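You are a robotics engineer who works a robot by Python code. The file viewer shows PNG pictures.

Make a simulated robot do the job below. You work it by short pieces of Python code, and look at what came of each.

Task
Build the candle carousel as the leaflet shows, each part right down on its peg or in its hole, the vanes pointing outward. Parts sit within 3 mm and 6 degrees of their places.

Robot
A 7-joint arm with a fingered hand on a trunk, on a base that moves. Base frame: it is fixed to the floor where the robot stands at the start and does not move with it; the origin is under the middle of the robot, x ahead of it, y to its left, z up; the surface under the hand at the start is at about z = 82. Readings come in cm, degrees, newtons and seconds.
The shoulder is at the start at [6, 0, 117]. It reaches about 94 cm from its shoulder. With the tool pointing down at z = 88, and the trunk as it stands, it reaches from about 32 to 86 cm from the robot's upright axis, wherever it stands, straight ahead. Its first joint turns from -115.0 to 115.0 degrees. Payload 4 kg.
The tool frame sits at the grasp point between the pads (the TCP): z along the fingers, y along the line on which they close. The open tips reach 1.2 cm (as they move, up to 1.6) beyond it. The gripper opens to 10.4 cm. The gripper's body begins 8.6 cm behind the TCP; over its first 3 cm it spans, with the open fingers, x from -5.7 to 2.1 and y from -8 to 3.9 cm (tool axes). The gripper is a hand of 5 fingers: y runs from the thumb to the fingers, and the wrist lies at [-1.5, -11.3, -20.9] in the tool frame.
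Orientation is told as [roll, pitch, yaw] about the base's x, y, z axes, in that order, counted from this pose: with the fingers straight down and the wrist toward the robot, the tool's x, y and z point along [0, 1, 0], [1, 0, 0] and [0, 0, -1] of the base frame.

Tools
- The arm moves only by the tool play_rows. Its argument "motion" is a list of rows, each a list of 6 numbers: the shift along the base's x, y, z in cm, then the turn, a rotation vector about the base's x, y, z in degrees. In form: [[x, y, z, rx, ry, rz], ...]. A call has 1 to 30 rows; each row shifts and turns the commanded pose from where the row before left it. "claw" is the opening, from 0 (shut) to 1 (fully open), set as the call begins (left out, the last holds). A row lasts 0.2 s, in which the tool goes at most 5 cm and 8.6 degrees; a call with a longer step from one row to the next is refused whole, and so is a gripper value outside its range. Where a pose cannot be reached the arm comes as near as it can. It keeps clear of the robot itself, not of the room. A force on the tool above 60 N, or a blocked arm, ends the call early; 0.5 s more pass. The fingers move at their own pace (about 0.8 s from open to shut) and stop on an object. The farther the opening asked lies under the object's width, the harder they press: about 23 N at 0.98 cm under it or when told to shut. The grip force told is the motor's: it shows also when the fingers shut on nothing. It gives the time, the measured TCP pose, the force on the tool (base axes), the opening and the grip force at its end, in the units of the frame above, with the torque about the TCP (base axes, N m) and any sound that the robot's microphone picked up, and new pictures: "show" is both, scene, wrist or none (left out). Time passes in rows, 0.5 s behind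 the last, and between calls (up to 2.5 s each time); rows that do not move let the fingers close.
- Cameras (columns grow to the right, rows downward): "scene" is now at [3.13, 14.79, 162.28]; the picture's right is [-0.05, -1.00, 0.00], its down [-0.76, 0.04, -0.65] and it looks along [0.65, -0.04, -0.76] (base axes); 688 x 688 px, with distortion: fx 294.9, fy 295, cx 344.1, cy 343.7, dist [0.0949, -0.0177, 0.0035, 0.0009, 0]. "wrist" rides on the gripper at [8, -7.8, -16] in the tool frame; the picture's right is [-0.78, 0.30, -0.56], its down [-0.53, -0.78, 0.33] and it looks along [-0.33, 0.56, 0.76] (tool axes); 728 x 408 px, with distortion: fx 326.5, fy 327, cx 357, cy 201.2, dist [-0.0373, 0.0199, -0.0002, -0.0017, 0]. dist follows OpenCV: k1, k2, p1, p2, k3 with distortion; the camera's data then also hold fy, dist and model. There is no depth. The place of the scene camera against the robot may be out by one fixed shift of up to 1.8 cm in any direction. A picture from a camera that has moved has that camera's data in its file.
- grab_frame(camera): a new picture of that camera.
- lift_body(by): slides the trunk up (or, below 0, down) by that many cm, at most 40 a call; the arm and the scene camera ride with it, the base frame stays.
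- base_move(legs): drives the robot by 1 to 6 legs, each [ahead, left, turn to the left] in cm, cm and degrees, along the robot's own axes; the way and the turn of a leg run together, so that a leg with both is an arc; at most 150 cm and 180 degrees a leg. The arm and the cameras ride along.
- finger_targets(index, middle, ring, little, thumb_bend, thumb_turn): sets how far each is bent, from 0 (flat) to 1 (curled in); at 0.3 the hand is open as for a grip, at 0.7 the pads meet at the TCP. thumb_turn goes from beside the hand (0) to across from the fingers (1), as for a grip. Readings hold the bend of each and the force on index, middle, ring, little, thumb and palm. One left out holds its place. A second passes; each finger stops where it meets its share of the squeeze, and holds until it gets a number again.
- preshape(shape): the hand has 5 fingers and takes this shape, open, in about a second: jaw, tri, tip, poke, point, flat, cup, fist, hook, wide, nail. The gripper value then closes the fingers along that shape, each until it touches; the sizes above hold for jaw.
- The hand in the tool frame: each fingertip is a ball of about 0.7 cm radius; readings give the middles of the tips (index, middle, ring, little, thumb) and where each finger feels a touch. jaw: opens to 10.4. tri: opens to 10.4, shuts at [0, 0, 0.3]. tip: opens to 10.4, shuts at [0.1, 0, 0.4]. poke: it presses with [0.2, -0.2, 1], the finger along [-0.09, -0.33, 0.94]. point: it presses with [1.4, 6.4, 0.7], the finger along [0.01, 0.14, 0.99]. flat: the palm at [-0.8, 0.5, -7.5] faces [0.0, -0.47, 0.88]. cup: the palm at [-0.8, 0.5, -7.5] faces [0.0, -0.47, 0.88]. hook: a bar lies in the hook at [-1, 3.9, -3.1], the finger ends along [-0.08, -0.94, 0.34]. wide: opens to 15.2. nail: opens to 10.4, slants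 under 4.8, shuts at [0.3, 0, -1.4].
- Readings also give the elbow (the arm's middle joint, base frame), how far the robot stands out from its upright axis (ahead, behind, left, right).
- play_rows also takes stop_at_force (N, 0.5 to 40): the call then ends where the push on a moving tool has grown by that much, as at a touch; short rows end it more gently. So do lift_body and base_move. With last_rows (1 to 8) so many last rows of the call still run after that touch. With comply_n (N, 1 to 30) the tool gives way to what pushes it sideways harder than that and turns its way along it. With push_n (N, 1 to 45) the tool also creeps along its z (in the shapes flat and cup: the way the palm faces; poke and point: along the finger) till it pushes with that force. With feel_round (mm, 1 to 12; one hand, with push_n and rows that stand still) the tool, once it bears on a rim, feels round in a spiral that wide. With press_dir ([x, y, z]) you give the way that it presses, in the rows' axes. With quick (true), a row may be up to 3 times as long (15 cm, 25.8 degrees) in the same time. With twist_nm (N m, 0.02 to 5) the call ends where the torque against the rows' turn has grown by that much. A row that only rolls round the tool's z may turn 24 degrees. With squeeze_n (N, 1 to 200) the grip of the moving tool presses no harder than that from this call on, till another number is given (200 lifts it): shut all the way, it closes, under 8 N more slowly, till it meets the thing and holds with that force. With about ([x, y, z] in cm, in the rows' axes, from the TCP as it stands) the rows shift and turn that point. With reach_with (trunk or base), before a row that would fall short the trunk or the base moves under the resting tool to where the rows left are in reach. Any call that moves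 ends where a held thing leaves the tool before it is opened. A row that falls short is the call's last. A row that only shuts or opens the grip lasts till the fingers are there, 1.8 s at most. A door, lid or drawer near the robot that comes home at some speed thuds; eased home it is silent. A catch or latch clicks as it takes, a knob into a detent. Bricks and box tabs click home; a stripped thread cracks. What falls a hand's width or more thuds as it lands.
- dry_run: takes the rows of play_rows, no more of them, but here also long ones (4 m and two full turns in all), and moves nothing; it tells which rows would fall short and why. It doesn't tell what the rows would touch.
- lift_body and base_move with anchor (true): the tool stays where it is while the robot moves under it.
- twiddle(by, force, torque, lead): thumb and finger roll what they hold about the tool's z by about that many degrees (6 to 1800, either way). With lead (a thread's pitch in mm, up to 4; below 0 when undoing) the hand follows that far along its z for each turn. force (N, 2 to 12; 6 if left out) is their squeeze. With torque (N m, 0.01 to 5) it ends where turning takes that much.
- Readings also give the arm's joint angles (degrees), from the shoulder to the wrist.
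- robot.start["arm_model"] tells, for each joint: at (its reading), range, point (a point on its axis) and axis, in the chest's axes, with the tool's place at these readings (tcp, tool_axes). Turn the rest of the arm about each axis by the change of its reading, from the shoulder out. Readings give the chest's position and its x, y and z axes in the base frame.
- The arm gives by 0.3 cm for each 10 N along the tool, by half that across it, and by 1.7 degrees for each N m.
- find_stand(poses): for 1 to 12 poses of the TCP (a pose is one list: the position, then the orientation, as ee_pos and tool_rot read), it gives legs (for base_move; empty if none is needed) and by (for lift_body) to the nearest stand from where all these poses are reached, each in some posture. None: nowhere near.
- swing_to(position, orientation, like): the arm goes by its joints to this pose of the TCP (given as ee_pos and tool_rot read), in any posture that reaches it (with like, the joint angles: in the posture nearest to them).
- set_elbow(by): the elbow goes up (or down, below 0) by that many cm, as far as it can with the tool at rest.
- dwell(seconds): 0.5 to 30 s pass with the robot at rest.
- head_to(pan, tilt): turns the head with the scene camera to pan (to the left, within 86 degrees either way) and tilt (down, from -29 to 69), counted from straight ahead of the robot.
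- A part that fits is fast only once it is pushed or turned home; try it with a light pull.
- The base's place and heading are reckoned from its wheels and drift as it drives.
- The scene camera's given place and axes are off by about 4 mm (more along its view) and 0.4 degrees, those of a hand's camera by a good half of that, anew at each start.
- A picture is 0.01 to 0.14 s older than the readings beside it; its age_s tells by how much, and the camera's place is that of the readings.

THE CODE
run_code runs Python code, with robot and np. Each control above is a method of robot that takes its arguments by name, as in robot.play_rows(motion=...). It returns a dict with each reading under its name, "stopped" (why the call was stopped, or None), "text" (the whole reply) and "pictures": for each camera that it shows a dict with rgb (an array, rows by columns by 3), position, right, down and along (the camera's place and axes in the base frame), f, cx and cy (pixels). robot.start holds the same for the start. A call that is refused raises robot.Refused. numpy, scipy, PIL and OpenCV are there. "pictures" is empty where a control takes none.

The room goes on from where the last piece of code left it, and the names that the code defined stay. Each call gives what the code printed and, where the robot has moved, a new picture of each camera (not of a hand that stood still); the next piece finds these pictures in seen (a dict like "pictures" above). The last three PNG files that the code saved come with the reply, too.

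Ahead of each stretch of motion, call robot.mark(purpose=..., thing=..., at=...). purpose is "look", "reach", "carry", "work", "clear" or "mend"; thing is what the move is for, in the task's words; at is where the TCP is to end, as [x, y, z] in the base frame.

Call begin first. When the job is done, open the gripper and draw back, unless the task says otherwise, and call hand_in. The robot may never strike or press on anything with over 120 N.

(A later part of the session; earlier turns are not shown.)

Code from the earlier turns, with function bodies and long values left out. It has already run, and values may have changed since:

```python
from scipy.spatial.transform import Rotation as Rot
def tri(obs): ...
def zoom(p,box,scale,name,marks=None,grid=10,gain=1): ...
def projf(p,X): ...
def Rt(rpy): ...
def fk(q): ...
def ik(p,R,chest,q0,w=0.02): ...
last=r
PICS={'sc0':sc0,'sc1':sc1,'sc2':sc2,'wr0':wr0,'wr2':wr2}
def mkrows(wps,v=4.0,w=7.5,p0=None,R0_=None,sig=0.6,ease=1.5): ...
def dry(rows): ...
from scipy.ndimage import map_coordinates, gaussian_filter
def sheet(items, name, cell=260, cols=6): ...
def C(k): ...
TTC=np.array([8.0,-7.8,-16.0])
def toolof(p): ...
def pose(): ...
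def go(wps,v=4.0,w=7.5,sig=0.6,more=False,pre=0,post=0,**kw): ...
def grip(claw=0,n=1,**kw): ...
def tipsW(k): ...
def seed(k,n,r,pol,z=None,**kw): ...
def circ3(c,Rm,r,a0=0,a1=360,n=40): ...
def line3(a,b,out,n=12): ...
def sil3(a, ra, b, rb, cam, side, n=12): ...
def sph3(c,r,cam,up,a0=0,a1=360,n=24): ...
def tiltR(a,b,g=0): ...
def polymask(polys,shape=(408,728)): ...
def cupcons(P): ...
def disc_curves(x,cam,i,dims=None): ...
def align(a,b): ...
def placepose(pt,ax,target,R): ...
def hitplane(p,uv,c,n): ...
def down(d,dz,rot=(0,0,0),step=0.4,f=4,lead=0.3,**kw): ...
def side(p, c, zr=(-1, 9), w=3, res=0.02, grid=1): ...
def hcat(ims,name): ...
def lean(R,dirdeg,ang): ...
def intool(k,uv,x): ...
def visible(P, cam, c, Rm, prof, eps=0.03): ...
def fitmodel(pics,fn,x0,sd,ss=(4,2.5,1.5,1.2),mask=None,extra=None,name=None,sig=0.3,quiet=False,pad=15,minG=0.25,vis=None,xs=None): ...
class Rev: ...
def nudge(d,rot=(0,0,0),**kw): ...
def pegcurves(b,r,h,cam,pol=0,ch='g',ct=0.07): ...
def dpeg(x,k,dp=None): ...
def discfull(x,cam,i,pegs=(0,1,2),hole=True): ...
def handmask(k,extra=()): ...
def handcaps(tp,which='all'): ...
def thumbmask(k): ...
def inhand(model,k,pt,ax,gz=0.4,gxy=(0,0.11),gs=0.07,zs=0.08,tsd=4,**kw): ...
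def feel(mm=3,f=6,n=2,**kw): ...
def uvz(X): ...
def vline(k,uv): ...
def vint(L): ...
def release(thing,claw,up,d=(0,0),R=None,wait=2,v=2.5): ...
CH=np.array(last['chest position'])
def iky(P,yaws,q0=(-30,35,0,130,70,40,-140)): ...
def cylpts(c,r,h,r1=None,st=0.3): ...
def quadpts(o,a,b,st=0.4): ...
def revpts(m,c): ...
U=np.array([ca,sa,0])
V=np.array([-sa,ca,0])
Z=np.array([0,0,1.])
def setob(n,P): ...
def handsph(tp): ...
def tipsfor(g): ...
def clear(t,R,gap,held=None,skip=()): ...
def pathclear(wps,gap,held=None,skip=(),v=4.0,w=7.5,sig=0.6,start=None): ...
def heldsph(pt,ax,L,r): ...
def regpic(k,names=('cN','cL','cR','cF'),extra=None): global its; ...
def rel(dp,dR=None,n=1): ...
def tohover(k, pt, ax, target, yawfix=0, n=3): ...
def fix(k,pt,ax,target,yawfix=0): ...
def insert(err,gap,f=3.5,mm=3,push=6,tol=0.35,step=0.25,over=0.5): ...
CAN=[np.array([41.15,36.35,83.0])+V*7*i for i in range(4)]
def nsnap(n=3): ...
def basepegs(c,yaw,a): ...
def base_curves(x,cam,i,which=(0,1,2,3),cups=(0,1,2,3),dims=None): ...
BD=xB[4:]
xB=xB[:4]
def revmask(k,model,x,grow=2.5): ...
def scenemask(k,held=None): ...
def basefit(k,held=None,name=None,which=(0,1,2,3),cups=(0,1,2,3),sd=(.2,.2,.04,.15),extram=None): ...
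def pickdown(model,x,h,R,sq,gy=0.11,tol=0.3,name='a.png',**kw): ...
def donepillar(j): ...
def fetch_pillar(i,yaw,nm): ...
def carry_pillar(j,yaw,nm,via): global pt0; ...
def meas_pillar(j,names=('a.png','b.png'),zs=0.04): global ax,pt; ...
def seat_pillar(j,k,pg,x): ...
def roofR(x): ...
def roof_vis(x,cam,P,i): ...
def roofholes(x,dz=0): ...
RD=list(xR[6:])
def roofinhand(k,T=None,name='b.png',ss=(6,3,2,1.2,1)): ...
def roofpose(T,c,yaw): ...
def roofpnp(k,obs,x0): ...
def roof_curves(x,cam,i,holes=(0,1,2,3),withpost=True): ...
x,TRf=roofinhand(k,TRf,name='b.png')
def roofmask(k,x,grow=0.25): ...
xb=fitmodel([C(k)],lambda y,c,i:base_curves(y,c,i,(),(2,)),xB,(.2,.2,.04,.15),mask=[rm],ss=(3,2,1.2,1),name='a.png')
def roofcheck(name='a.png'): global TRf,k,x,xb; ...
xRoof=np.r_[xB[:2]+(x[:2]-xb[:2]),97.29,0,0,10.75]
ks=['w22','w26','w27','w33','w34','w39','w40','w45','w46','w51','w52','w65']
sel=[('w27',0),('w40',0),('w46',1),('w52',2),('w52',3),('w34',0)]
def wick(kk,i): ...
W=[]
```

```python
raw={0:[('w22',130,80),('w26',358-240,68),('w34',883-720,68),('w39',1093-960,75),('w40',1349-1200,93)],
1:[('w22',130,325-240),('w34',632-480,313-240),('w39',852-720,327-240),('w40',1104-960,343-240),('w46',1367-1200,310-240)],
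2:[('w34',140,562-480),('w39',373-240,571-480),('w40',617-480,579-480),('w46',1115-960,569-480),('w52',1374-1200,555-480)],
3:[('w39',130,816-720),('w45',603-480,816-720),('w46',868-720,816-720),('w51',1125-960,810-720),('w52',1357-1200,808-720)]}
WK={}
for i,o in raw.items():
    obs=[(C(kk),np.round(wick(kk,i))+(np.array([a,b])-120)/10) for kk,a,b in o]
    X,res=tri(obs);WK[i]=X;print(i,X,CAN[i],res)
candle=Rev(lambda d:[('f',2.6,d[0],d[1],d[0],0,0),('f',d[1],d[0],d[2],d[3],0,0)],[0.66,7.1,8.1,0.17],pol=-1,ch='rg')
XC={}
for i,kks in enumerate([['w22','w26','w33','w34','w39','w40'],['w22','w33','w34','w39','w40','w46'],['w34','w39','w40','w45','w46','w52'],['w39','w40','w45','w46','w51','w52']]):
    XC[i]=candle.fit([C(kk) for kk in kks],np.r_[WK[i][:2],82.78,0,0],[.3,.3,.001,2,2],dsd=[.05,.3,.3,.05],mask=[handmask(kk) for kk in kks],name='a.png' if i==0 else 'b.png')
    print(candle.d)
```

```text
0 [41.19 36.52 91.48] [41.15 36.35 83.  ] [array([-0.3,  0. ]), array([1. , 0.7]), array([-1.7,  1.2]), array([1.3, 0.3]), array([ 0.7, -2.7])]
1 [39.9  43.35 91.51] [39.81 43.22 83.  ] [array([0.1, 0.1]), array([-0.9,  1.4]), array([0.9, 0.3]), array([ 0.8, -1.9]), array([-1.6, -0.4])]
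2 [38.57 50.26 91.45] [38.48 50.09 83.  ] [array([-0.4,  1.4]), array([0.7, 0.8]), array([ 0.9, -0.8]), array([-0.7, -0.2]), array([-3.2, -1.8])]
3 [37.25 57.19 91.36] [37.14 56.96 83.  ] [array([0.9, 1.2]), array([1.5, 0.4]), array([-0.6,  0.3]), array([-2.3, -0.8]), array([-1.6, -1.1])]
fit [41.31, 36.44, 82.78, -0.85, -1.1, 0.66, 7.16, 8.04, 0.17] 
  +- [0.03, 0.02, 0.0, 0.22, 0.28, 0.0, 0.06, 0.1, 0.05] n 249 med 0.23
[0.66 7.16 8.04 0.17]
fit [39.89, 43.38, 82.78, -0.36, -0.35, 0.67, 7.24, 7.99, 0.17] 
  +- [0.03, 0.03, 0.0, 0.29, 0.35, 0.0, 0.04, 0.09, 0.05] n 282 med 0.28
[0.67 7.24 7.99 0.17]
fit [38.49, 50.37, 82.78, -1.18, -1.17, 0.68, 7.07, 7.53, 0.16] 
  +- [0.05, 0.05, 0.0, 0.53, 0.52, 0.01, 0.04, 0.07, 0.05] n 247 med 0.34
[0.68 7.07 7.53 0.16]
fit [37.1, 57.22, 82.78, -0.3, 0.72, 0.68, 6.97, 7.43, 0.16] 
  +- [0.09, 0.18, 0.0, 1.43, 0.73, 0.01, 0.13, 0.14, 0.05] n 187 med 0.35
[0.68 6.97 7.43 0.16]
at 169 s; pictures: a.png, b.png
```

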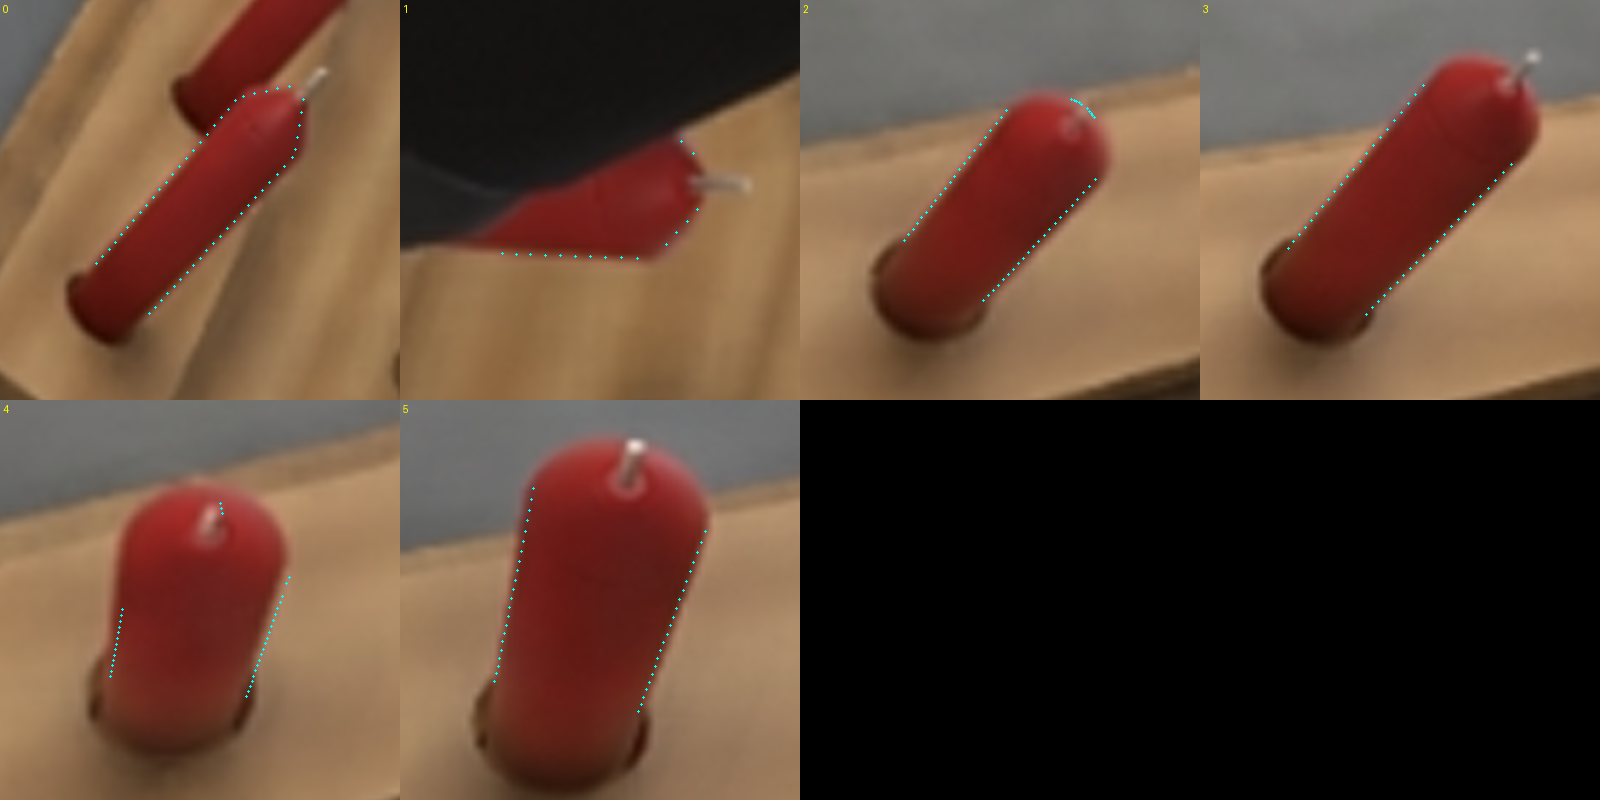

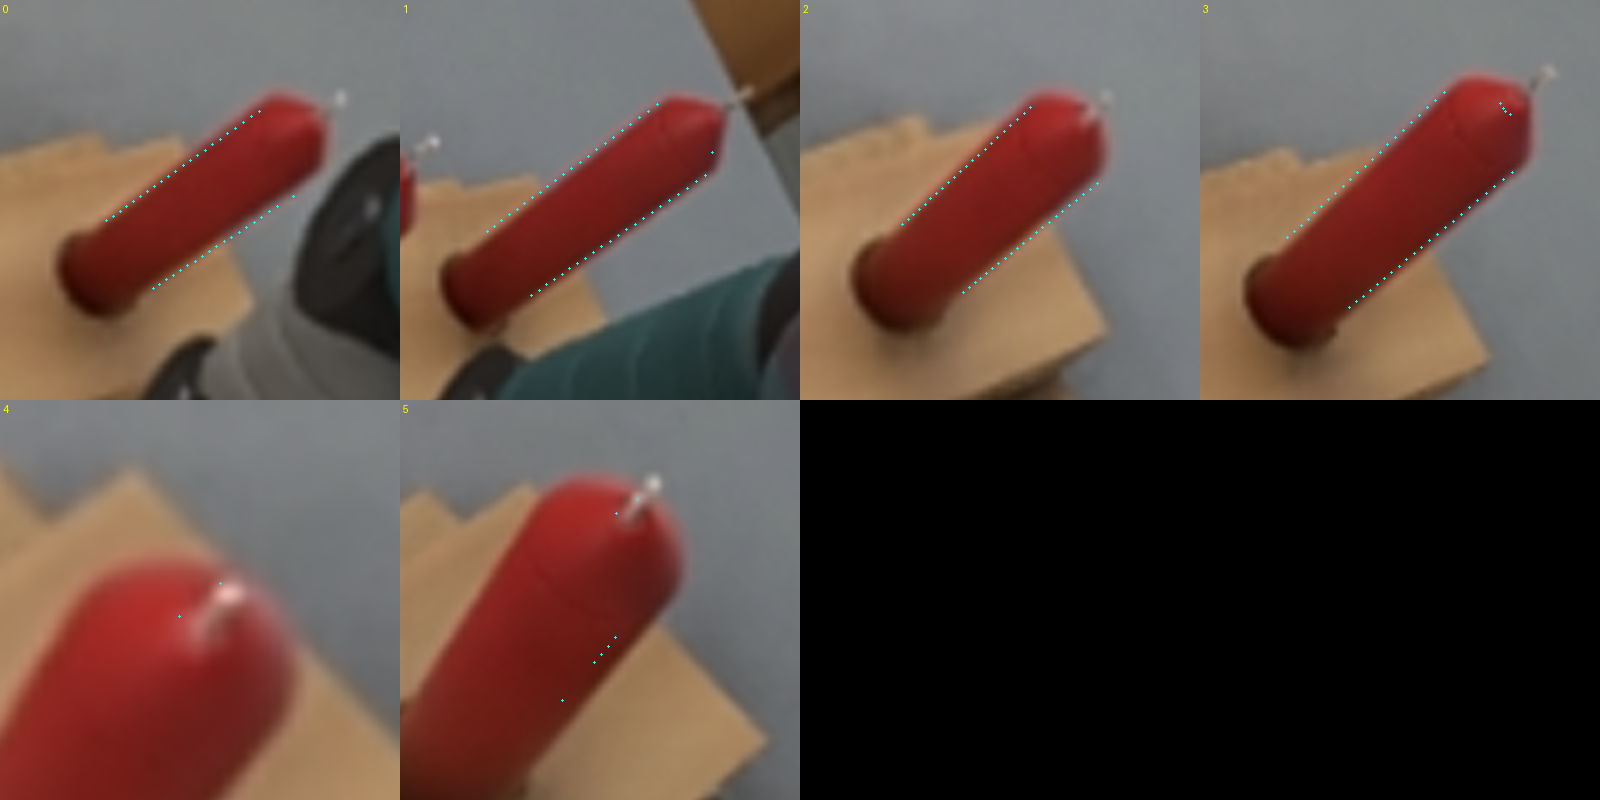

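```python
candle.d=np.array([0.66,7.17,8.02,0.17])
CANP=[np.array([41.2,36.5,82.78])+7*V*i for i in range(4)]
CUP=[xB[:3]+np.array([BD[3]*np.cos(np.radians(11+90*j)),BD[3]*np.sin(np.radians(11+90*j)),0]) for j in range(4)]
s=RD[0];c0=np.r_[xB[:2],0]
setob('roof',np.r_[quadpts(c0-s*U-s*V+Z*97.29,2*s*U,2*s*V,0.25),quadpts(c0-s*U-s*V+Z*96.67,2*s*U,2*s*V,0.25)])
setob('post',np.r_[cylpts(c0+Z*97.3,1.0,6.9),cylpts(c0+Z*104.2,0.4,3.0),cylpts(c0+Z*97.3,2.0,0.8)])
setob('base',quadpts(c0-13.5*U-13.5*V+Z*84.65,27*U,27*V,0.6))
setob('table',quadpts(np.array([30,-50,82.1]),[80,0,0],[0,125,0],1.0))
for i in range(4): setob('can%d'%i,np.r_[cylpts(CANP[i],0.66,7.2),cylpts(CANP[i]+Z*7.2,0.66,1.5,0.05)])
def Rg(yaw,th): return Rt([0,0,yaw])@Rot.from_euler('y',th,degrees=True).as_matrix()
GP=np.array([0,0.11,0.38])
def seefrac(t,R,P,gap=0.8,roof=True):
    cam=t+R@TTC;S=handsph(tipsfor(gap));S=S[np.linalg.norm(S[:,:3]-TTC,axis=1)>6];W=t+S[:,:3]@R.T
    d=cam-P;L=np.linalg.norm(d,axis=1);d=d/L[:,None]
    w=W[None]-P[:,None];s_=np.clip((w*d[:,None]).sum(2),0,L[:,None]);dist=np.linalg.norm(w-s_[...,None]*d[:,None],axis=2)
    ok=(dist>S[:,3]).all(1)
    if roof:
        for z in (96.67,97.29):
            f=(z-P[:,2])/d[:,2];Q=P+f[:,None]*d-c0
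            ok&=~((f>0)&(f<L)&(np.abs(Q@U)<8.78)&(np.abs(Q@V)<8.78))
    return ok.mean()
HG=6.0
for th in (-50,-40,-30,-20,-10,0,8,12,16,20,25):
    out=[]
    for phi in range(-180,180,10):
        R=Rg(101+phi,th);cl=99
        for up in (0,1,2.1):
            t=CUP[0]+Z*(HG+up)-R@GP;c=clear(t,R,0.8,skip=('leaflet','blue','snow','tree'));cl=min(cl,min(c.values()))
        if cl>0.3:
            ring=circ3(CUP[0]+Z*1.52,np.eye(3),1.09,n=16)[0];bot=circ3(CUP[0]+Z*2.1,np.eye(3),0.66,n=12)[0]
            out.append('%d:%.1f/%.1f/%.1f'%(phi,cl,seefrac(t,R,ring),seefrac(t,R,bot)))
    print(th,' '.join(out))
```

```text
-50 -180:2.0/1.0/1.0 -170:2.3/1.0/1.0 -160:2.6/1.0/1.0 -150:2.3/1.0/1.0 -140:1.6/1.0/1.0 -130:0.7/1.0/1.0 150:0.7/1.0/1.0 160:1.2/1.0/1.0 170:1.7/1.0/1.0
-40 -180:0.9/1.0/1.0 -170:1.2/1.0/1.0 -160:1.6/1.0/1.0 -150:1.7/1.0/1.0 -140:1.1/1.0/1.0 170:0.6/1.0/1.0
-30 -160:0.5/1.0/1.0 -150:0.7/1.0/1.0 -140:0.5/1.0/1.0
-20 
-10 
0 
8 -10:0.7/0.0/0.0 0:0.7/0.0/0.0
12 -20:0.5/0.0/0.0 -10:1.1/0.0/0.0 0:1.0/0.4/0.5 10:0.4/0.9/1.0
16 -20:0.8/0.0/0.0 -10:1.4/0.2/0.2 0:1.2/0.6/0.8 10:0.6/0.8/0.8
20 -30:0.5/0.0/0.0 -20:1.2/0.1/0.1 -10:1.7/0.5/0.6 0:1.4/0.6/0.5 10:0.8/0.6/0.6
25 -30:0.9/0.0/0.0 -20:1.5/0.5/0.2 -10:2.0/0.4/0.3 0:1.7/0.5/0.3 10:1.1/0.4/0.2 20:0.5/0.5/0.3
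at 169 s; pictures: none, as the robot has not moved
```

```python
rng=np.random.default_rng(0)
def allik(P,R,chest=None,n=25):
    chest=CH if chest is None else chest;S=[]
    b=-np.degrees(np.arctan2(P[1]-chest[1],P[0]-chest[0]-6))
    for _ in range(n):
        q0=np.array([b+rng.uniform(-20,20),rng.uniform(0,50),0,rng.uniform(80,140),rng.uniform(-150,150),rng.uniform(-90,90),rng.uniform(-160,160)])
        q,e=ik(P,R,chest,q0)
        if e<0.05 and all(np.abs(q[4:]-s[4:]).max()>40 for s in S): S.append(q)
    return S
for j,nm in enumerate('FLNR'):
    for th,phi in ((16,3),(-48,-190),(-48,-160),(-48,-135)):
        R=Rg(101+90*j+phi,th);t=CUP[j]+Z*(HG+1)-R@GP
        print(nm,th,(101+90*j+phi)%360,'wrist',np.round(t+R@[-1.5,-11.3,-20.9]),'cam',np.round(t+R@TTC),[np.round(q).astype(int).tolist() for q in allik(t,R,n=14)])
```

```text
F 16 104 wrist [ 71.   6. 112.] cam [ 60.   7. 110.] [[-17, 53, 3, 86, -138, -61, 72], [-19, 53, 0, 86, 44, 62, -109], [17, 71, 58, 86, 161, -54, 113]]
F -48 271 wrist [ 76.  27. 107.] cam [79. 24. 97.] []
F -48 301 wrist [ 68.  33. 107.] cam [72. 31. 97.] [[-44, 73, 0, 51, 152, -106, -89], [-66, 86, -58, 51, -161, -104, -115], [-44, 73, 0, 51, -28, 106, 91]]
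F -48 326 wrist [ 60.  34. 107.] cam [65. 34. 97.] [[-81, 87, -66, 66, -161, -84, -131], [-50, 67, 0, 66, -41, 91, 84], [-50, 67, 0, 66, 139, -91, -96]]
L 16 194 wrist [ 58.  34. 112.] cam [ 57.  23. 110.] [[-29, 66, 40, 73, 161, -88, 59], [-58, 60, -11, 73, -161, -88, 33], [-52, 59, 0, 73, 11, 87, -142]]
L -48 1 wrist [ 37.  39. 107.] cam [41. 41. 97.] [[-74, 59, 0, 85, -50, 79, 86], [-78, 59, -5, 85, 134, -76, -96]]
L -48 31 wrist [ 31.  31. 107.] cam [33. 35. 97.] [[-79, 51, -1, 104, -73, 61, 90], [-90, 52, -14, 104, 116, -53, -93]]
L -48 56 wrist [ 30.  23. 107.] cam [30. 27. 97.] [[-78, 47, 0, 120, -104, 53, 103], [-89, 47, -12, 120, 79, -46, -75]]
N 16 284 wrist [ 30.  21. 112.] cam [ 41.  20. 110.] [[-71, 37, 6, 125, -39, 55, -168], [-103, 41, -29, 125, -14, 46, 169], [-73, 37, 5, 125, 141, -55, 12]]
N -48 91 wrist [ 26.  -0. 107.] cam [23.  3. 97.] []
N -48 121 wrist [ 33.  -6. 107.] cam [29. -4. 97.] []
N -48 146 wrist [ 41.  -7. 107.] cam [37. -8. 97.] [[-9, 46, 0, 145, 94, 58, 105], [51, 74, 53, 145, -8, 5, -169], [-9, 46, 0, 145, -86, -58, -75]]
R 16 14 wrist [ 44.  -7. 112.] cam [ 44.   4. 110.] [[-9, 32, 0, 145, -27, -37, 28], [-11, 32, -2, 145, 152, 38, -150]]
R -48 181 wrist [ 65. -12. 107.] cam [ 61. -14.  97.] [[2, 51, 0, 105, -145, -77, -46], [51, 83, 67, 105, -28, 73, -169], [48, 76, 60, 105, 161, -70, 3], [-3, 51, -6, 105, 39, 79, 131]]
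R -48 211 wrist [ 70.  -4. 107.] cam [69. -8. 97.] [[40, 101, 84, 92, -47, 106, -169], [-9, 56, -2, 92, -161, -88, -52], [-7, 56, 0, 92, 18, 88, 129], [28, 72, 52, 92, 161, -88, -15]]
R -48 236 wrist [ 72.   4. 107.] cam [72. -0. 97.] [[-16, 58, 0, 86, 4, 94, 121], [8, 66, 37, 86, 161, -97, -36], [-33, 62, -25, 86, -161, -97, -73]]
at 169 s; pictures: none, as the robot has not moved
```

```python
TH_=16
qn=np.array(last['joint angles'])
for i in range(4):
    for y in (40,60,80,104,130,160,194,230):
        R=Rg(y,TH_);t=CANP[i]+Z*HG-R@GP
        q,e=ik(t,R,CH,np.array([-60,60,0,70,40,50,-110.]))
        c=clear(t,R,3.2,skip=('can%d'%i,));n=min(c,key=c.get)
        q2,e2=ik(t+Z*9,R,CH,q)
        print(i,y,np.round(q).astype(int).tolist(),round(e,1),round(e2,1),n,round(c[n],1))
t,R=pose()
for j,y in ((3,14),(0,104),(1,194),(2,284),(2,278)):
    Rj=Rg(y,TH_);tj=CUP[j]+Z*HG-Rj@GP;out=(CUP[j]-xB[:3])/10.79
    mid={3:[(np.array([60,12,110]),Rg(60,8))],0:[],1:[(np.array([50,30,110]),Rg(140,8))],2:[(np.array([45,36,105]),Rg(150,16)),(np.array([40,30,105]),Rg(220,16))]}[j]
    rows=mkrows([(t+Z*7,R)]+mid+[(tj+out*2.5+Z*14,Rj),(tj+out*2.5+Z*3,Rj),(tj+Z*2,Rj),(tj,Rj)],p0=t,R0_=R)
    print(j,y,len(rows),dry(rows)['text'].split('fingertips')[0])
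```

```text
0 40 [-66, 45, 2, 116, 16, -21, 15] 0.0 0.0 block 2.9
0 60 [-59, 46, 2, 113, -35, -20, 43] 0.0 0.0 block 2.8
0 80 [-49, 48, 8, 106, 98, 22, -115] 0.0 0.0 can1 2.1
0 104 [-53, 52, 0, 95, 69, 41, -103] 0.0 0.0 can1 1.6
0 130 [-54, 58, 0, 81, 49, 58, -104] 0.0 0.0 can1 1.2
0 160 [-57, 66, 1, 65, 33, 76, -113] 0.0 0.0 can1 1.0
0 194 [-64, 72, 0, 51, 19, 93, -130] 0.0 0.0 can1 1.5
0 230 [-72, 73, 0, 49, 1, 98, -153] 0.0 0.0 block 2.8
1 40 [-73, 49, 0, 104, 34, -14, 2] 0.0 0.0 can0 2.6
1 60 [-62, 50, 6, 102, -29, -12, 40] 0.0 0.0 can0 2.7
1 80 [-57, 52, 7, 95, 89, 19, -98] 0.0 0.0 can2 2.1
1 104 [-59, 57, 0, 84, 65, 40, -92] 0.0 0.0 can2 1.6
1 130 [-59, 64, 0, 68, 48, 60, -95] 0.0 0.0 can2 1.2
1 160 [-62, 74, 0, 46, 35, 83, -104] 0.0 0.0 can2 1.0
1 194 [-68, 87, 0, 20, 22, 107, -121] 0.0 0.0 can2 1.5
1 230 [-74, 87, 3, 20, 0, 112, -149] 0.8 1.9 block 2.8
2 40 [-77, 54, 0, 90, 73, -11, -34] 0.0 0.0 can1 2.6
2 60 [-63, 56, 11, 89, 8, -3, 3] 0.0 0.0 can1 2.7
2 80 [-67, 58, 0, 82, 77, 21, -77] 0.0 0.0 can3 2.1
2 104 [-64, 63, 0, 70, 58, 41, -79] 0.0 0.0 can3 1.6
2 130 [-63, 72, 0, 50, 45, 64, -84] 0.0 0.0 can3 1.2
2 160 [-66, 94, 0, 6, 36, 97, -90] 0.0 0.0 can3 1.0
2 194 [-70, 93, 14, 5, 11, 109, -115] 4.0 3.9 can3 1.5
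2 230 [-77, 90, 5, 10, 0, 112, -147] 5.3 6.0 block 2.8
3 40 [-80, 61, 0, 74, 116, -14, -76] 0.0 0.0 can2 2.6
3 60 [-75, 62, 0, 73, 33, 6, -11] 0.0 0.0 can2 2.7
3 80 [-71, 65, 0, 67, 57, 22, -52] 0.0 0.0 can2 2.2
3 104 [-68, 72, 0, 51, 50, 44, -64] 0.0 0.0 can2 2.3
3 130 [-67, 88, 0, 18, 42, 74, -70] 0.0 0.0 block 2.9
3 160 [-68, 94, 17, 5, 20, 91, -87] 4.5 4.2 block 2.8
3 194 [-72, 93, 26, 5, 0, 103, -113] 8.8 8.6 block 2.8
3 230 [-78, 92, 31, 5, -25, 111, -145] 10.2 10.5 block 2.8
3 14 18 every row is in reach

0 104 13 every row is in reach

1 194 24 every row is in reach

2 284 36 would fall short: row 16, 17, 18 (row 16: the arm would meet the robot's body; short by 2.1 cm and 3.0 degrees; the last pose is in reach with the trunk moved by 5.0 cm; with reach_with the robot looks for a place from which the rows are in reach)

2 278 35 would fall short: row 16, 17, 18 (row 16: the arm would meet the robot's body; short by 6.6 cm and 0.0 degrees; another posture of the arm reaches the last pose; with reach_with the robot looks for a place from which the rows are in reach)
at 169 s; pictures: scene, wrist
```

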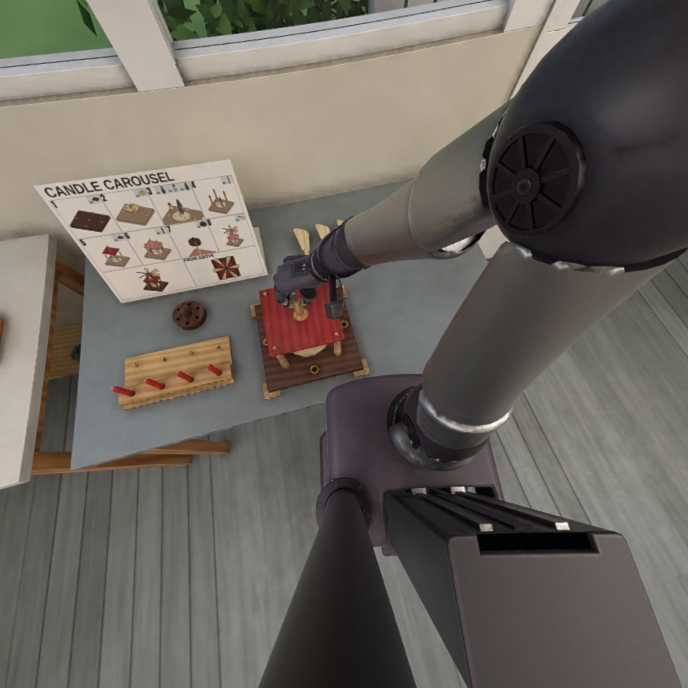

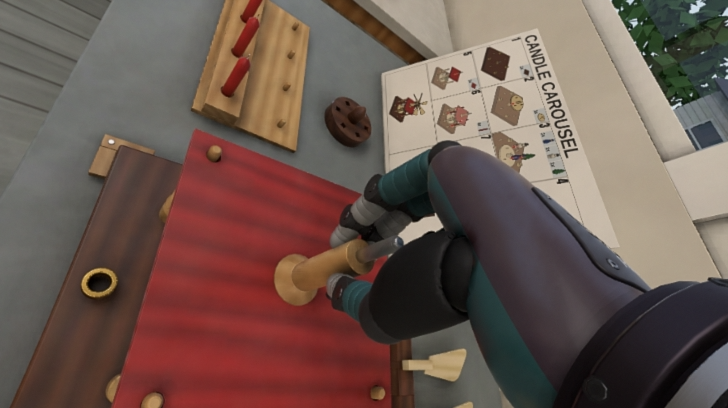

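```python
t,R=pose()
R3=Rg(92,TH_);tp3=CANP[3]+Z*HG-R3@GP
wps=[(np.array([44,36,108.]),Rg(88,8),4.5),(tp3+Z*9,R3,4.0),(tp3+Z*4.0,R3,2.5)]
rows=pathclear([(t+Z*7.2,R)]+wps,4.2)
r=release("roof",0.42,7.2)
k=nsnap();x,_=roofinhand(k,None if False else (toolof(PICS[k])[1].T@(xRoof[:3]-toolof(PICS[k])[0]),toolof(PICS[k])[1].T@roofR(xRoof)),name='b.png')
```

```text
rows 18 clear {'roof': (4.68, 0), 'post': (1.04, 0), 'can2': (3.34, 17), 'can3': (2.28, 17)}
every row is in reach

time_s 172.0 | stopped None | ee_pos [50.98, 13.1, 110.44] | tool_rot [-3.9, -3.8, 82.2] | wrist_force [-0.2, 0.3, -0.6] | moment [0.01, -0.04, -0.01] | finger_gap 4.4 | grasp_force 0.0 | finger forces [0.0, 0.0, 0.1, 0.0, 0.1, 0.0] | joint angles [-17.0, 1.5, 4.7, 126.5, 55.7, 40.8, -101.7]
   > joints allow a turn about the tool's z of: [30.0, -180.0]
fit [50.91, 13.47, 97.32, -0.12, 0.17, 10.86] 
  +- [0.01, 0.01, 0.02, 0.07, 0.07, 0.06] n 271 med 0.10
in tool [ 1.17 -0.54 12.96]
at 172 s; pictures: scene, wrist, b.png
```

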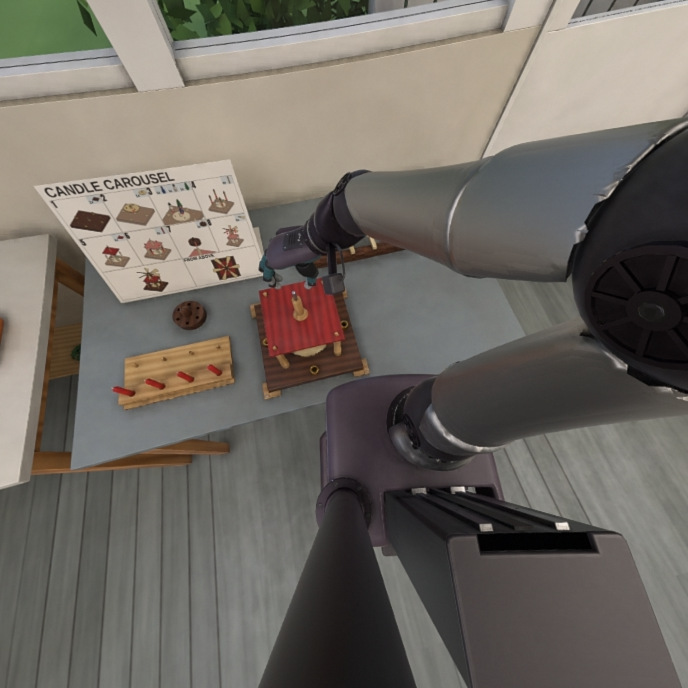

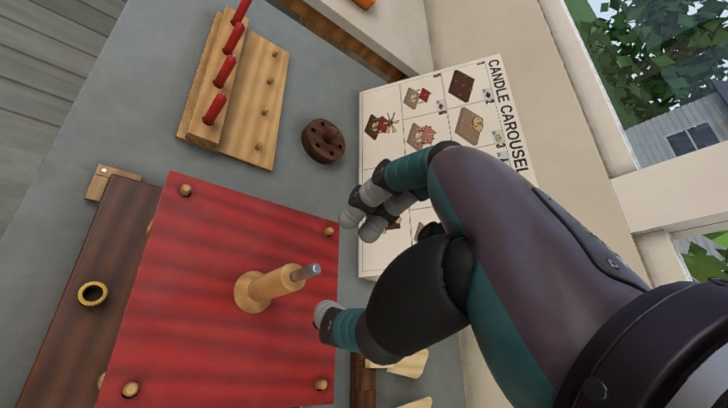

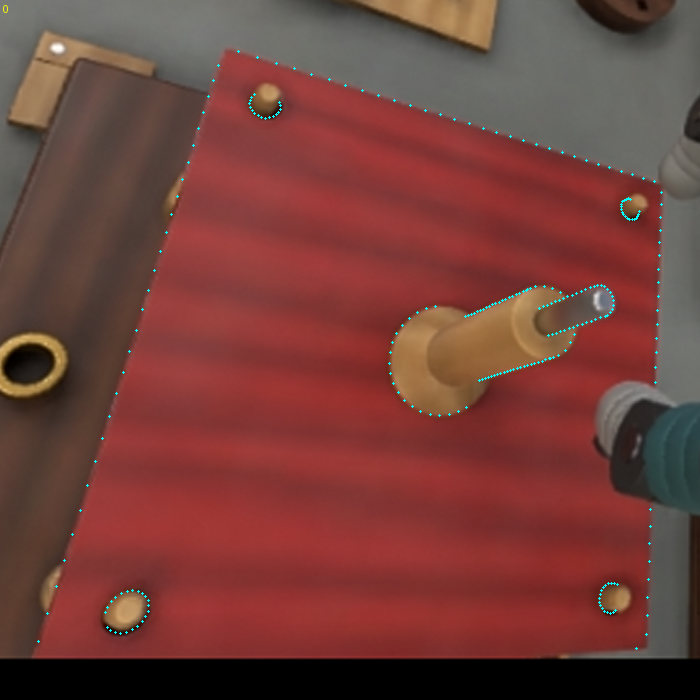

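```python
kRoof2=k
robot.mark(purpose="reach",thing="candle",at=tp3.round(1).tolist())
r=go(wps,claw=0.34)
k=nsnap()
xc=candle.fit([C(k)],np.r_[CANP[3],0,0],[.3,.3,.05,1,1],mask=[handmask(k)],name='a.png',ss=(5,3,2,1.2))
print(xc[:3]-CANP[3])
```

```text
time_s 175.7 | stopped None | ee_pos [37.03, 57.28, 93.01] | tool_rot [15.9, -0.3, 91.9] | wrist_force [-0.3, 0.2, 0.2] | moment [-0.02, -0.03, 0.0] | finger_gap 3.39 | grasp_force 0.1 | finger forces [0.1, 0.1, 0.0, 0.1, 0.1, 0.0] | joint angles [-63.1, 63.8, 11.0, 61.6, 36.7, 30.8, -49.0]
   > joints allow a turn about the tool's z of: [100.0, -50.0]
   true [37.2  57.16 93.1 ] [15.82 -0.34 91.87]
fit [37.31, 57.06, 82.78, 0.05, 0.06] 
  +- [0.05, 0.16, 0.05, 0.9, 0.47] n 26 med 0.09
[ 0.12 -0.05 -0.  ]
at 176 s; pictures: scene, wrist, a.png
```

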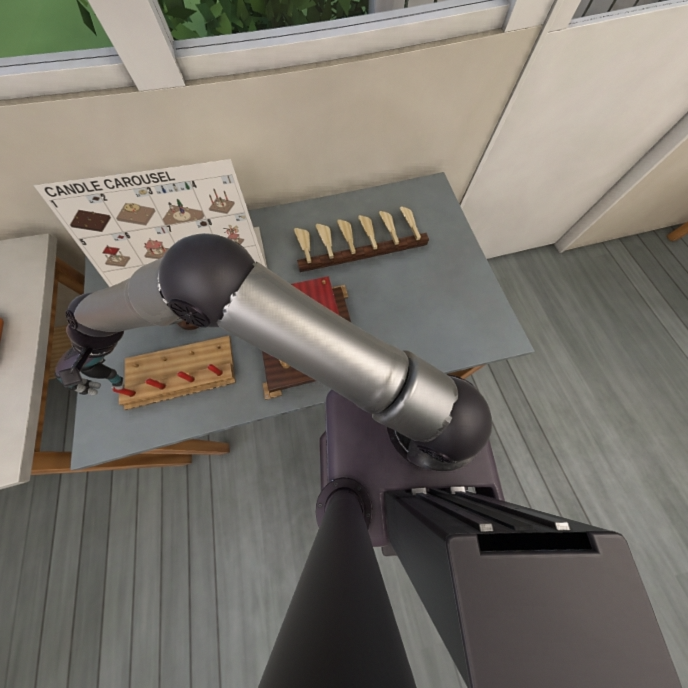

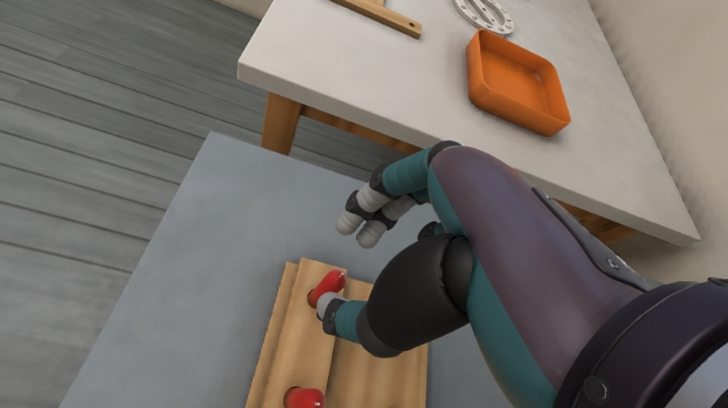

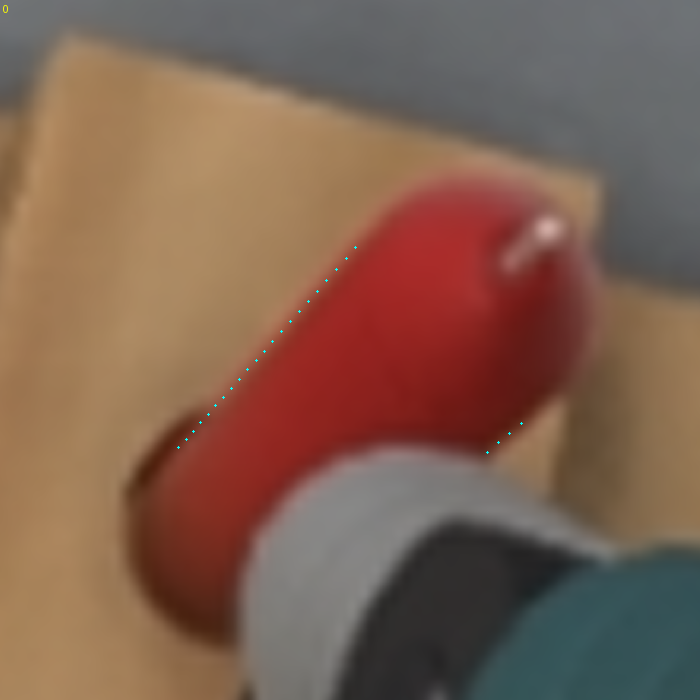

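```python
WZ=91.47-82.78
def findwick(k,x,rad=6):
    p=C(k);P=x[:3]+tiltR(x[3],x[4])[:,2]*(WZ-0.03);u=projf(p,P)[0]
    from scipy.ndimage import gaussian_filter
    G=p['rgb'].astype(float).mean(2);D=gaussian_filter(G,0.7)-gaussian_filter(G,2.0)
    uu,vv=np.meshgrid(np.arange(-rad,rad+.01,.1)+u[0],np.arange(-rad,rad+.01,.1)+u[1])
    S=map_coordinates(D,[vv,uu],order=3);j=np.unravel_index(S.argmax(),S.shape)
    return np.array([uu[j],vv[j]]),S[j]
candle=Rev(lambda d:[('f',2.7,d[0],d[1],d[0],0,80),('f',d[1],d[0],d[2],d[3],0,0)],[0.66,7.17,8.02,0.17],pol=0,ch='g')
def canfit(k,x0,sd,name='a.png',model=None,extra=None,usewick=True,ss=(3,2,1.2,1),**kw):
    model=model or candle;p=C(k);w,sc=findwick(k,np.array(x0));print('wick',w,round(sc,1))
    def ex(y):
        e=(projf(p,y[:3]+tiltR(y[3],y[4])[:,2]*(WZ-0.03))[0]-w)/0.4 if usewick and sc>8 else np.zeros(0)
        return np.r_[e,extra(y) if extra else []]
    kw.setdefault('mask',[thumbmask(k)])
    x=model.fit([p],x0,sd,extra=ex,name=name,ss=ss,**kw);print('   extra res',np.round(ex(x),1));return x
xc=canfit(k,xc,[.3,.3,.05,1,1]);print(xc[:3]-CANP[3], xc[:3]+tiltR(*xc[3:5])[:,2]*HG)
```

```text
wick [342.17 273.14] 35.4
fit [37.35, 57.29, 82.79, 0.34, 0.28] 
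  +- [0.04, 0.1, 0.05, 0.71, 0.33] n 45 med 0.18
   extra res [ 0.2 -0.3]
[0.16 0.18 0.01] [37.38 57.25 88.79]
at 176 s; pictures: a.png
```

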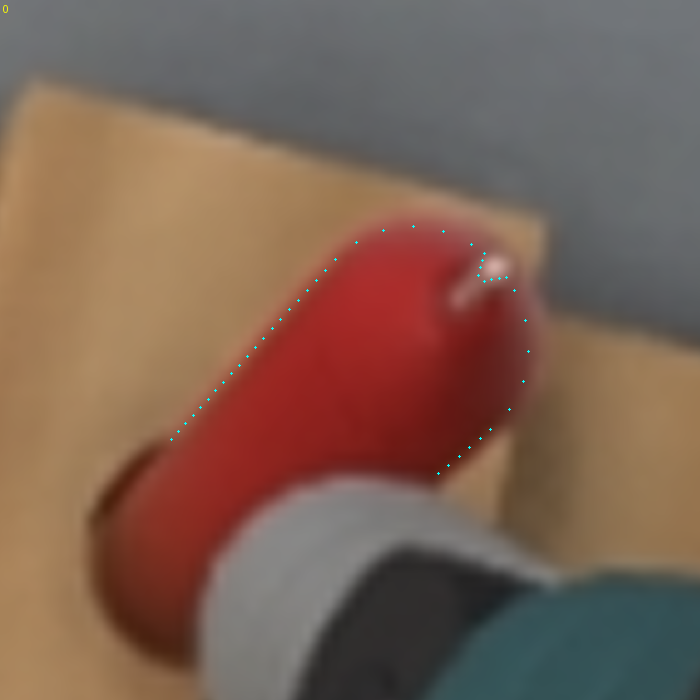

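```python
class Can(Rev):
    lo=2.7;bot=0
    def fn(s,x,cam,i):
        d=s.dims(x);Rm=tiltR(x[3],x[4]);c=x[:3];ax=Rm[:,2];v=Rm.T@(cam-c);az=np.degrees(np.arctan2(v[1],v[0]))
        out=[(sil3(c+s.lo*ax,d[0],c+d[1]*ax,d[0],cam,sd_,28),s.pol,s.ch) for sd_ in(1,-1)]
        out.append((circ3(c+d[1]*ax,Rm,d[0],az+100,az+260,14),s.pol,s.ch))
        if s.bot: out.append((circ3(c+d[4]*ax,Rm,d[0]-0.02,az-75,az+75,16),s.pol,s.ch))
        return out
candle=Can(lambda d:[('f',d[4],d[0],d[1],d[0]),('f',d[1],d[0],d[2],d[3])],[0.68,7.17,8.02,0.17,0.0],pol=0,ch='g')
xc=canfit(k,xc,[.3,.3,.05,1,1],name=None)
def canpick(xc,R,sq=11,tol=0.22):
    global k
    candle.lo=2.7;candle.bot=0
    g=xc[:3]+tiltR(*xc[3:5])[:,2]*HG;g[2]=82.78+HG;tg=g-R@GP;t,_=pose()
    go([(np.r_[tg[:2],(t[2]+tg[2])/2],R,2.0),(tg,R,1.3)],sig=0.5)
    k=nsnap();t,R_=toolof(PICS[k])
    x=canfit(k,xc,[.3,.3,.08,.7,.7],name='a.png')
    g=x[:3]+tiltR(*x[3:5])[:,2]*HG;d=g-R_@GP-t;print('off',d,'in tool',R_.T@d);d[2]=0
    return x,d
xc,d=canpick(xc,R3)
```

```text
wick [342.15 273.21] 35.5
fit [37.38, 57.26, 82.8, 0.25, 0.04] 
  +- [0.04, 0.1, 0.05, 0.69, 0.34] n 45 med 0.09
   extra res [-0.1 -0.1]
time_s 177.1 | stopped None | ee_pos [37.42, 57.23, 89.21] | tool_rot [15.9, 0.2, 92.1] | wrist_force [-0.4, -0.1, 0.3] | moment [0.04, 0.0, -0.02] | finger_gap 3.39 | grasp_force 0.1 | finger forces [0.1, 0.0, 0.1, 0.0, 0.0, 0.0] | joint angles [-62.4, 68.4, 12.2, 59.5, 36.5, 29.4, -50.9]
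   > joints allow a turn about the tool's z of: [100.0, -50.0]
   true [37.56 57.11 89.23] [15.84  0.23 91.91]
wick [357.18 248.54] 33.6
fit [37.39, 57.23, 82.83, 0.34, -0.13] 
  +- [0.03, 0.08, 0.07, 0.54, 0.26] n 66 med 0.09
   extra res [ 0.3 -0.2]
off [-0.08 -0.01 -0.04] in tool [ 0.07 -0.01  0.06]
at 177 s; pictures: scene, wrist, a.png
```

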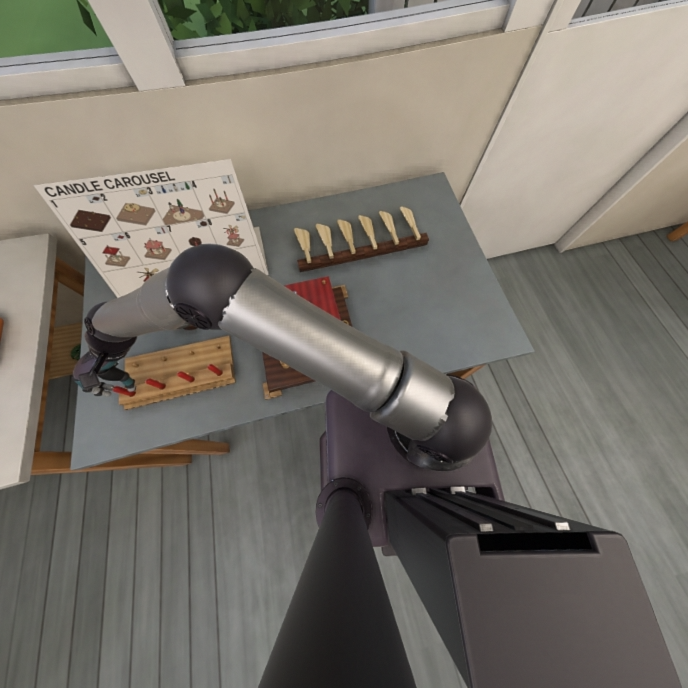

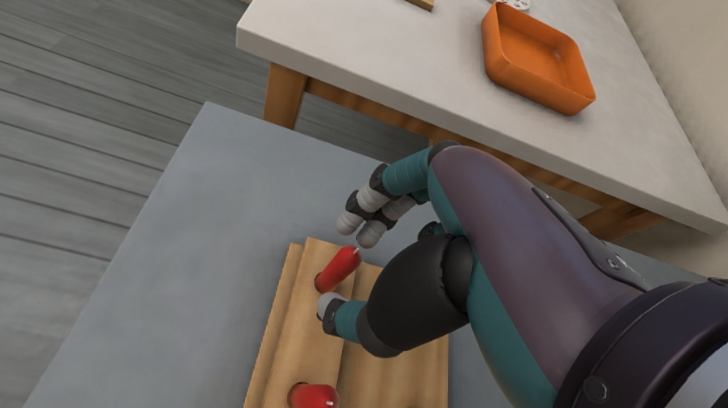

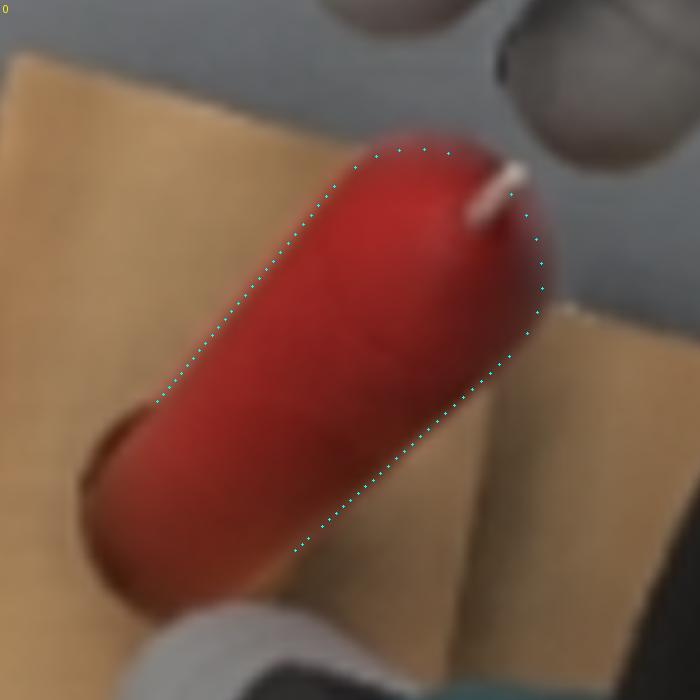

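```python
def caninhand(k,pt,ax,name='a.png',gs=0.08,zs=0.05,tsd=4,gy=0.11,**kw):
    t,R=toolof(PICS[k]);a=R@ax;x0=np.r_[t+R@pt,-np.degrees(np.arcsin(a[1])),np.degrees(np.arcsin(a[0]))]
    L0=(GP-pt)@ax
    def ex(y):
        b=R.T@(y[:3]-t);a=R.T@tiltR(y[3],y[4])[:,2];L=(GP-b)@a;g=b+a*L
        return np.r_[(g[:2]-[0,gy])/gs,(L-L0)/zs]
    x=canfit(k,x0,[.6,.6,.3,tsd,tsd],extra=ex,name=name,**kw)
    pt=R.T@(x[:3]-t);ax=R.T@tiltR(x[3],x[4])[:,2];print('in tool',pt,'lean',np.degrees(np.arcsin(ax[:2])),'grip off',ex(x)*[gs,gs,zs]);return pt,ax,x
t,R=toolof(PICS[k]);pt=R.T@(xc[:3]-t);ax=R.T@tiltR(*xc[3:5])[:,2]
grip(0,squeeze_n=11)
k=nsnap();pt,ax,xc=caninhand(k,pt,ax)
zoom(PICS[k],(290,200,410,330),7,'b.png')
```

```text
time_s 178.8 | stopped None | ee_pos [37.4, 57.21, 89.21] | tool_rot [15.9, 0.2, 92.0] | wrist_force [0.6, -1.4, 0.2] | moment [0.0, 0.0, -0.01] | finger_gap 0.34 | grasp_force 6.8 | finger forces [3.3, 2.1, 0.0, 0.1, 5.7, 0.0] | joint angles [-62.3, 68.3, 12.2, 59.6, 36.5, 29.2, -51.0]
tips [[0.82, 0.63, 0.49], [-0.84, 0.77, 0.46], [-2.47, -0.71, -5.58], [-3.62, -0.78, -6.32], [-0.08, -1.39, 0.3]]
   > mean force: [-0.15, 0.03, 0.16]
   > touch: [[0.47, 0.38, 0.39], [-0.53, 0.42, 0.56], -, -, [0.0, -0.74, 0.31]]
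   > joints allow a turn about the tool's z of: [100.0, -50.0]
   true [37.54 57.09 89.24] [15.82  0.2  91.87]
wick [357.91 254.46] 43.2
fit [37.45, 57.6, 82.85, 4.72, 0.38] 
  +- [0.05, 0.11, 0.05, 0.83, 0.37] n 51 med 0.11
   extra res [ 0.4  0.1 -0.6 -1.3 -0. ]
in tool [-1.67  0.53  6.16] lean [15.54 -4.93] grip off [-0.05 -0.1  -0.  ]
at 179 s; pictures: scene, wrist, a.png, b.png
```

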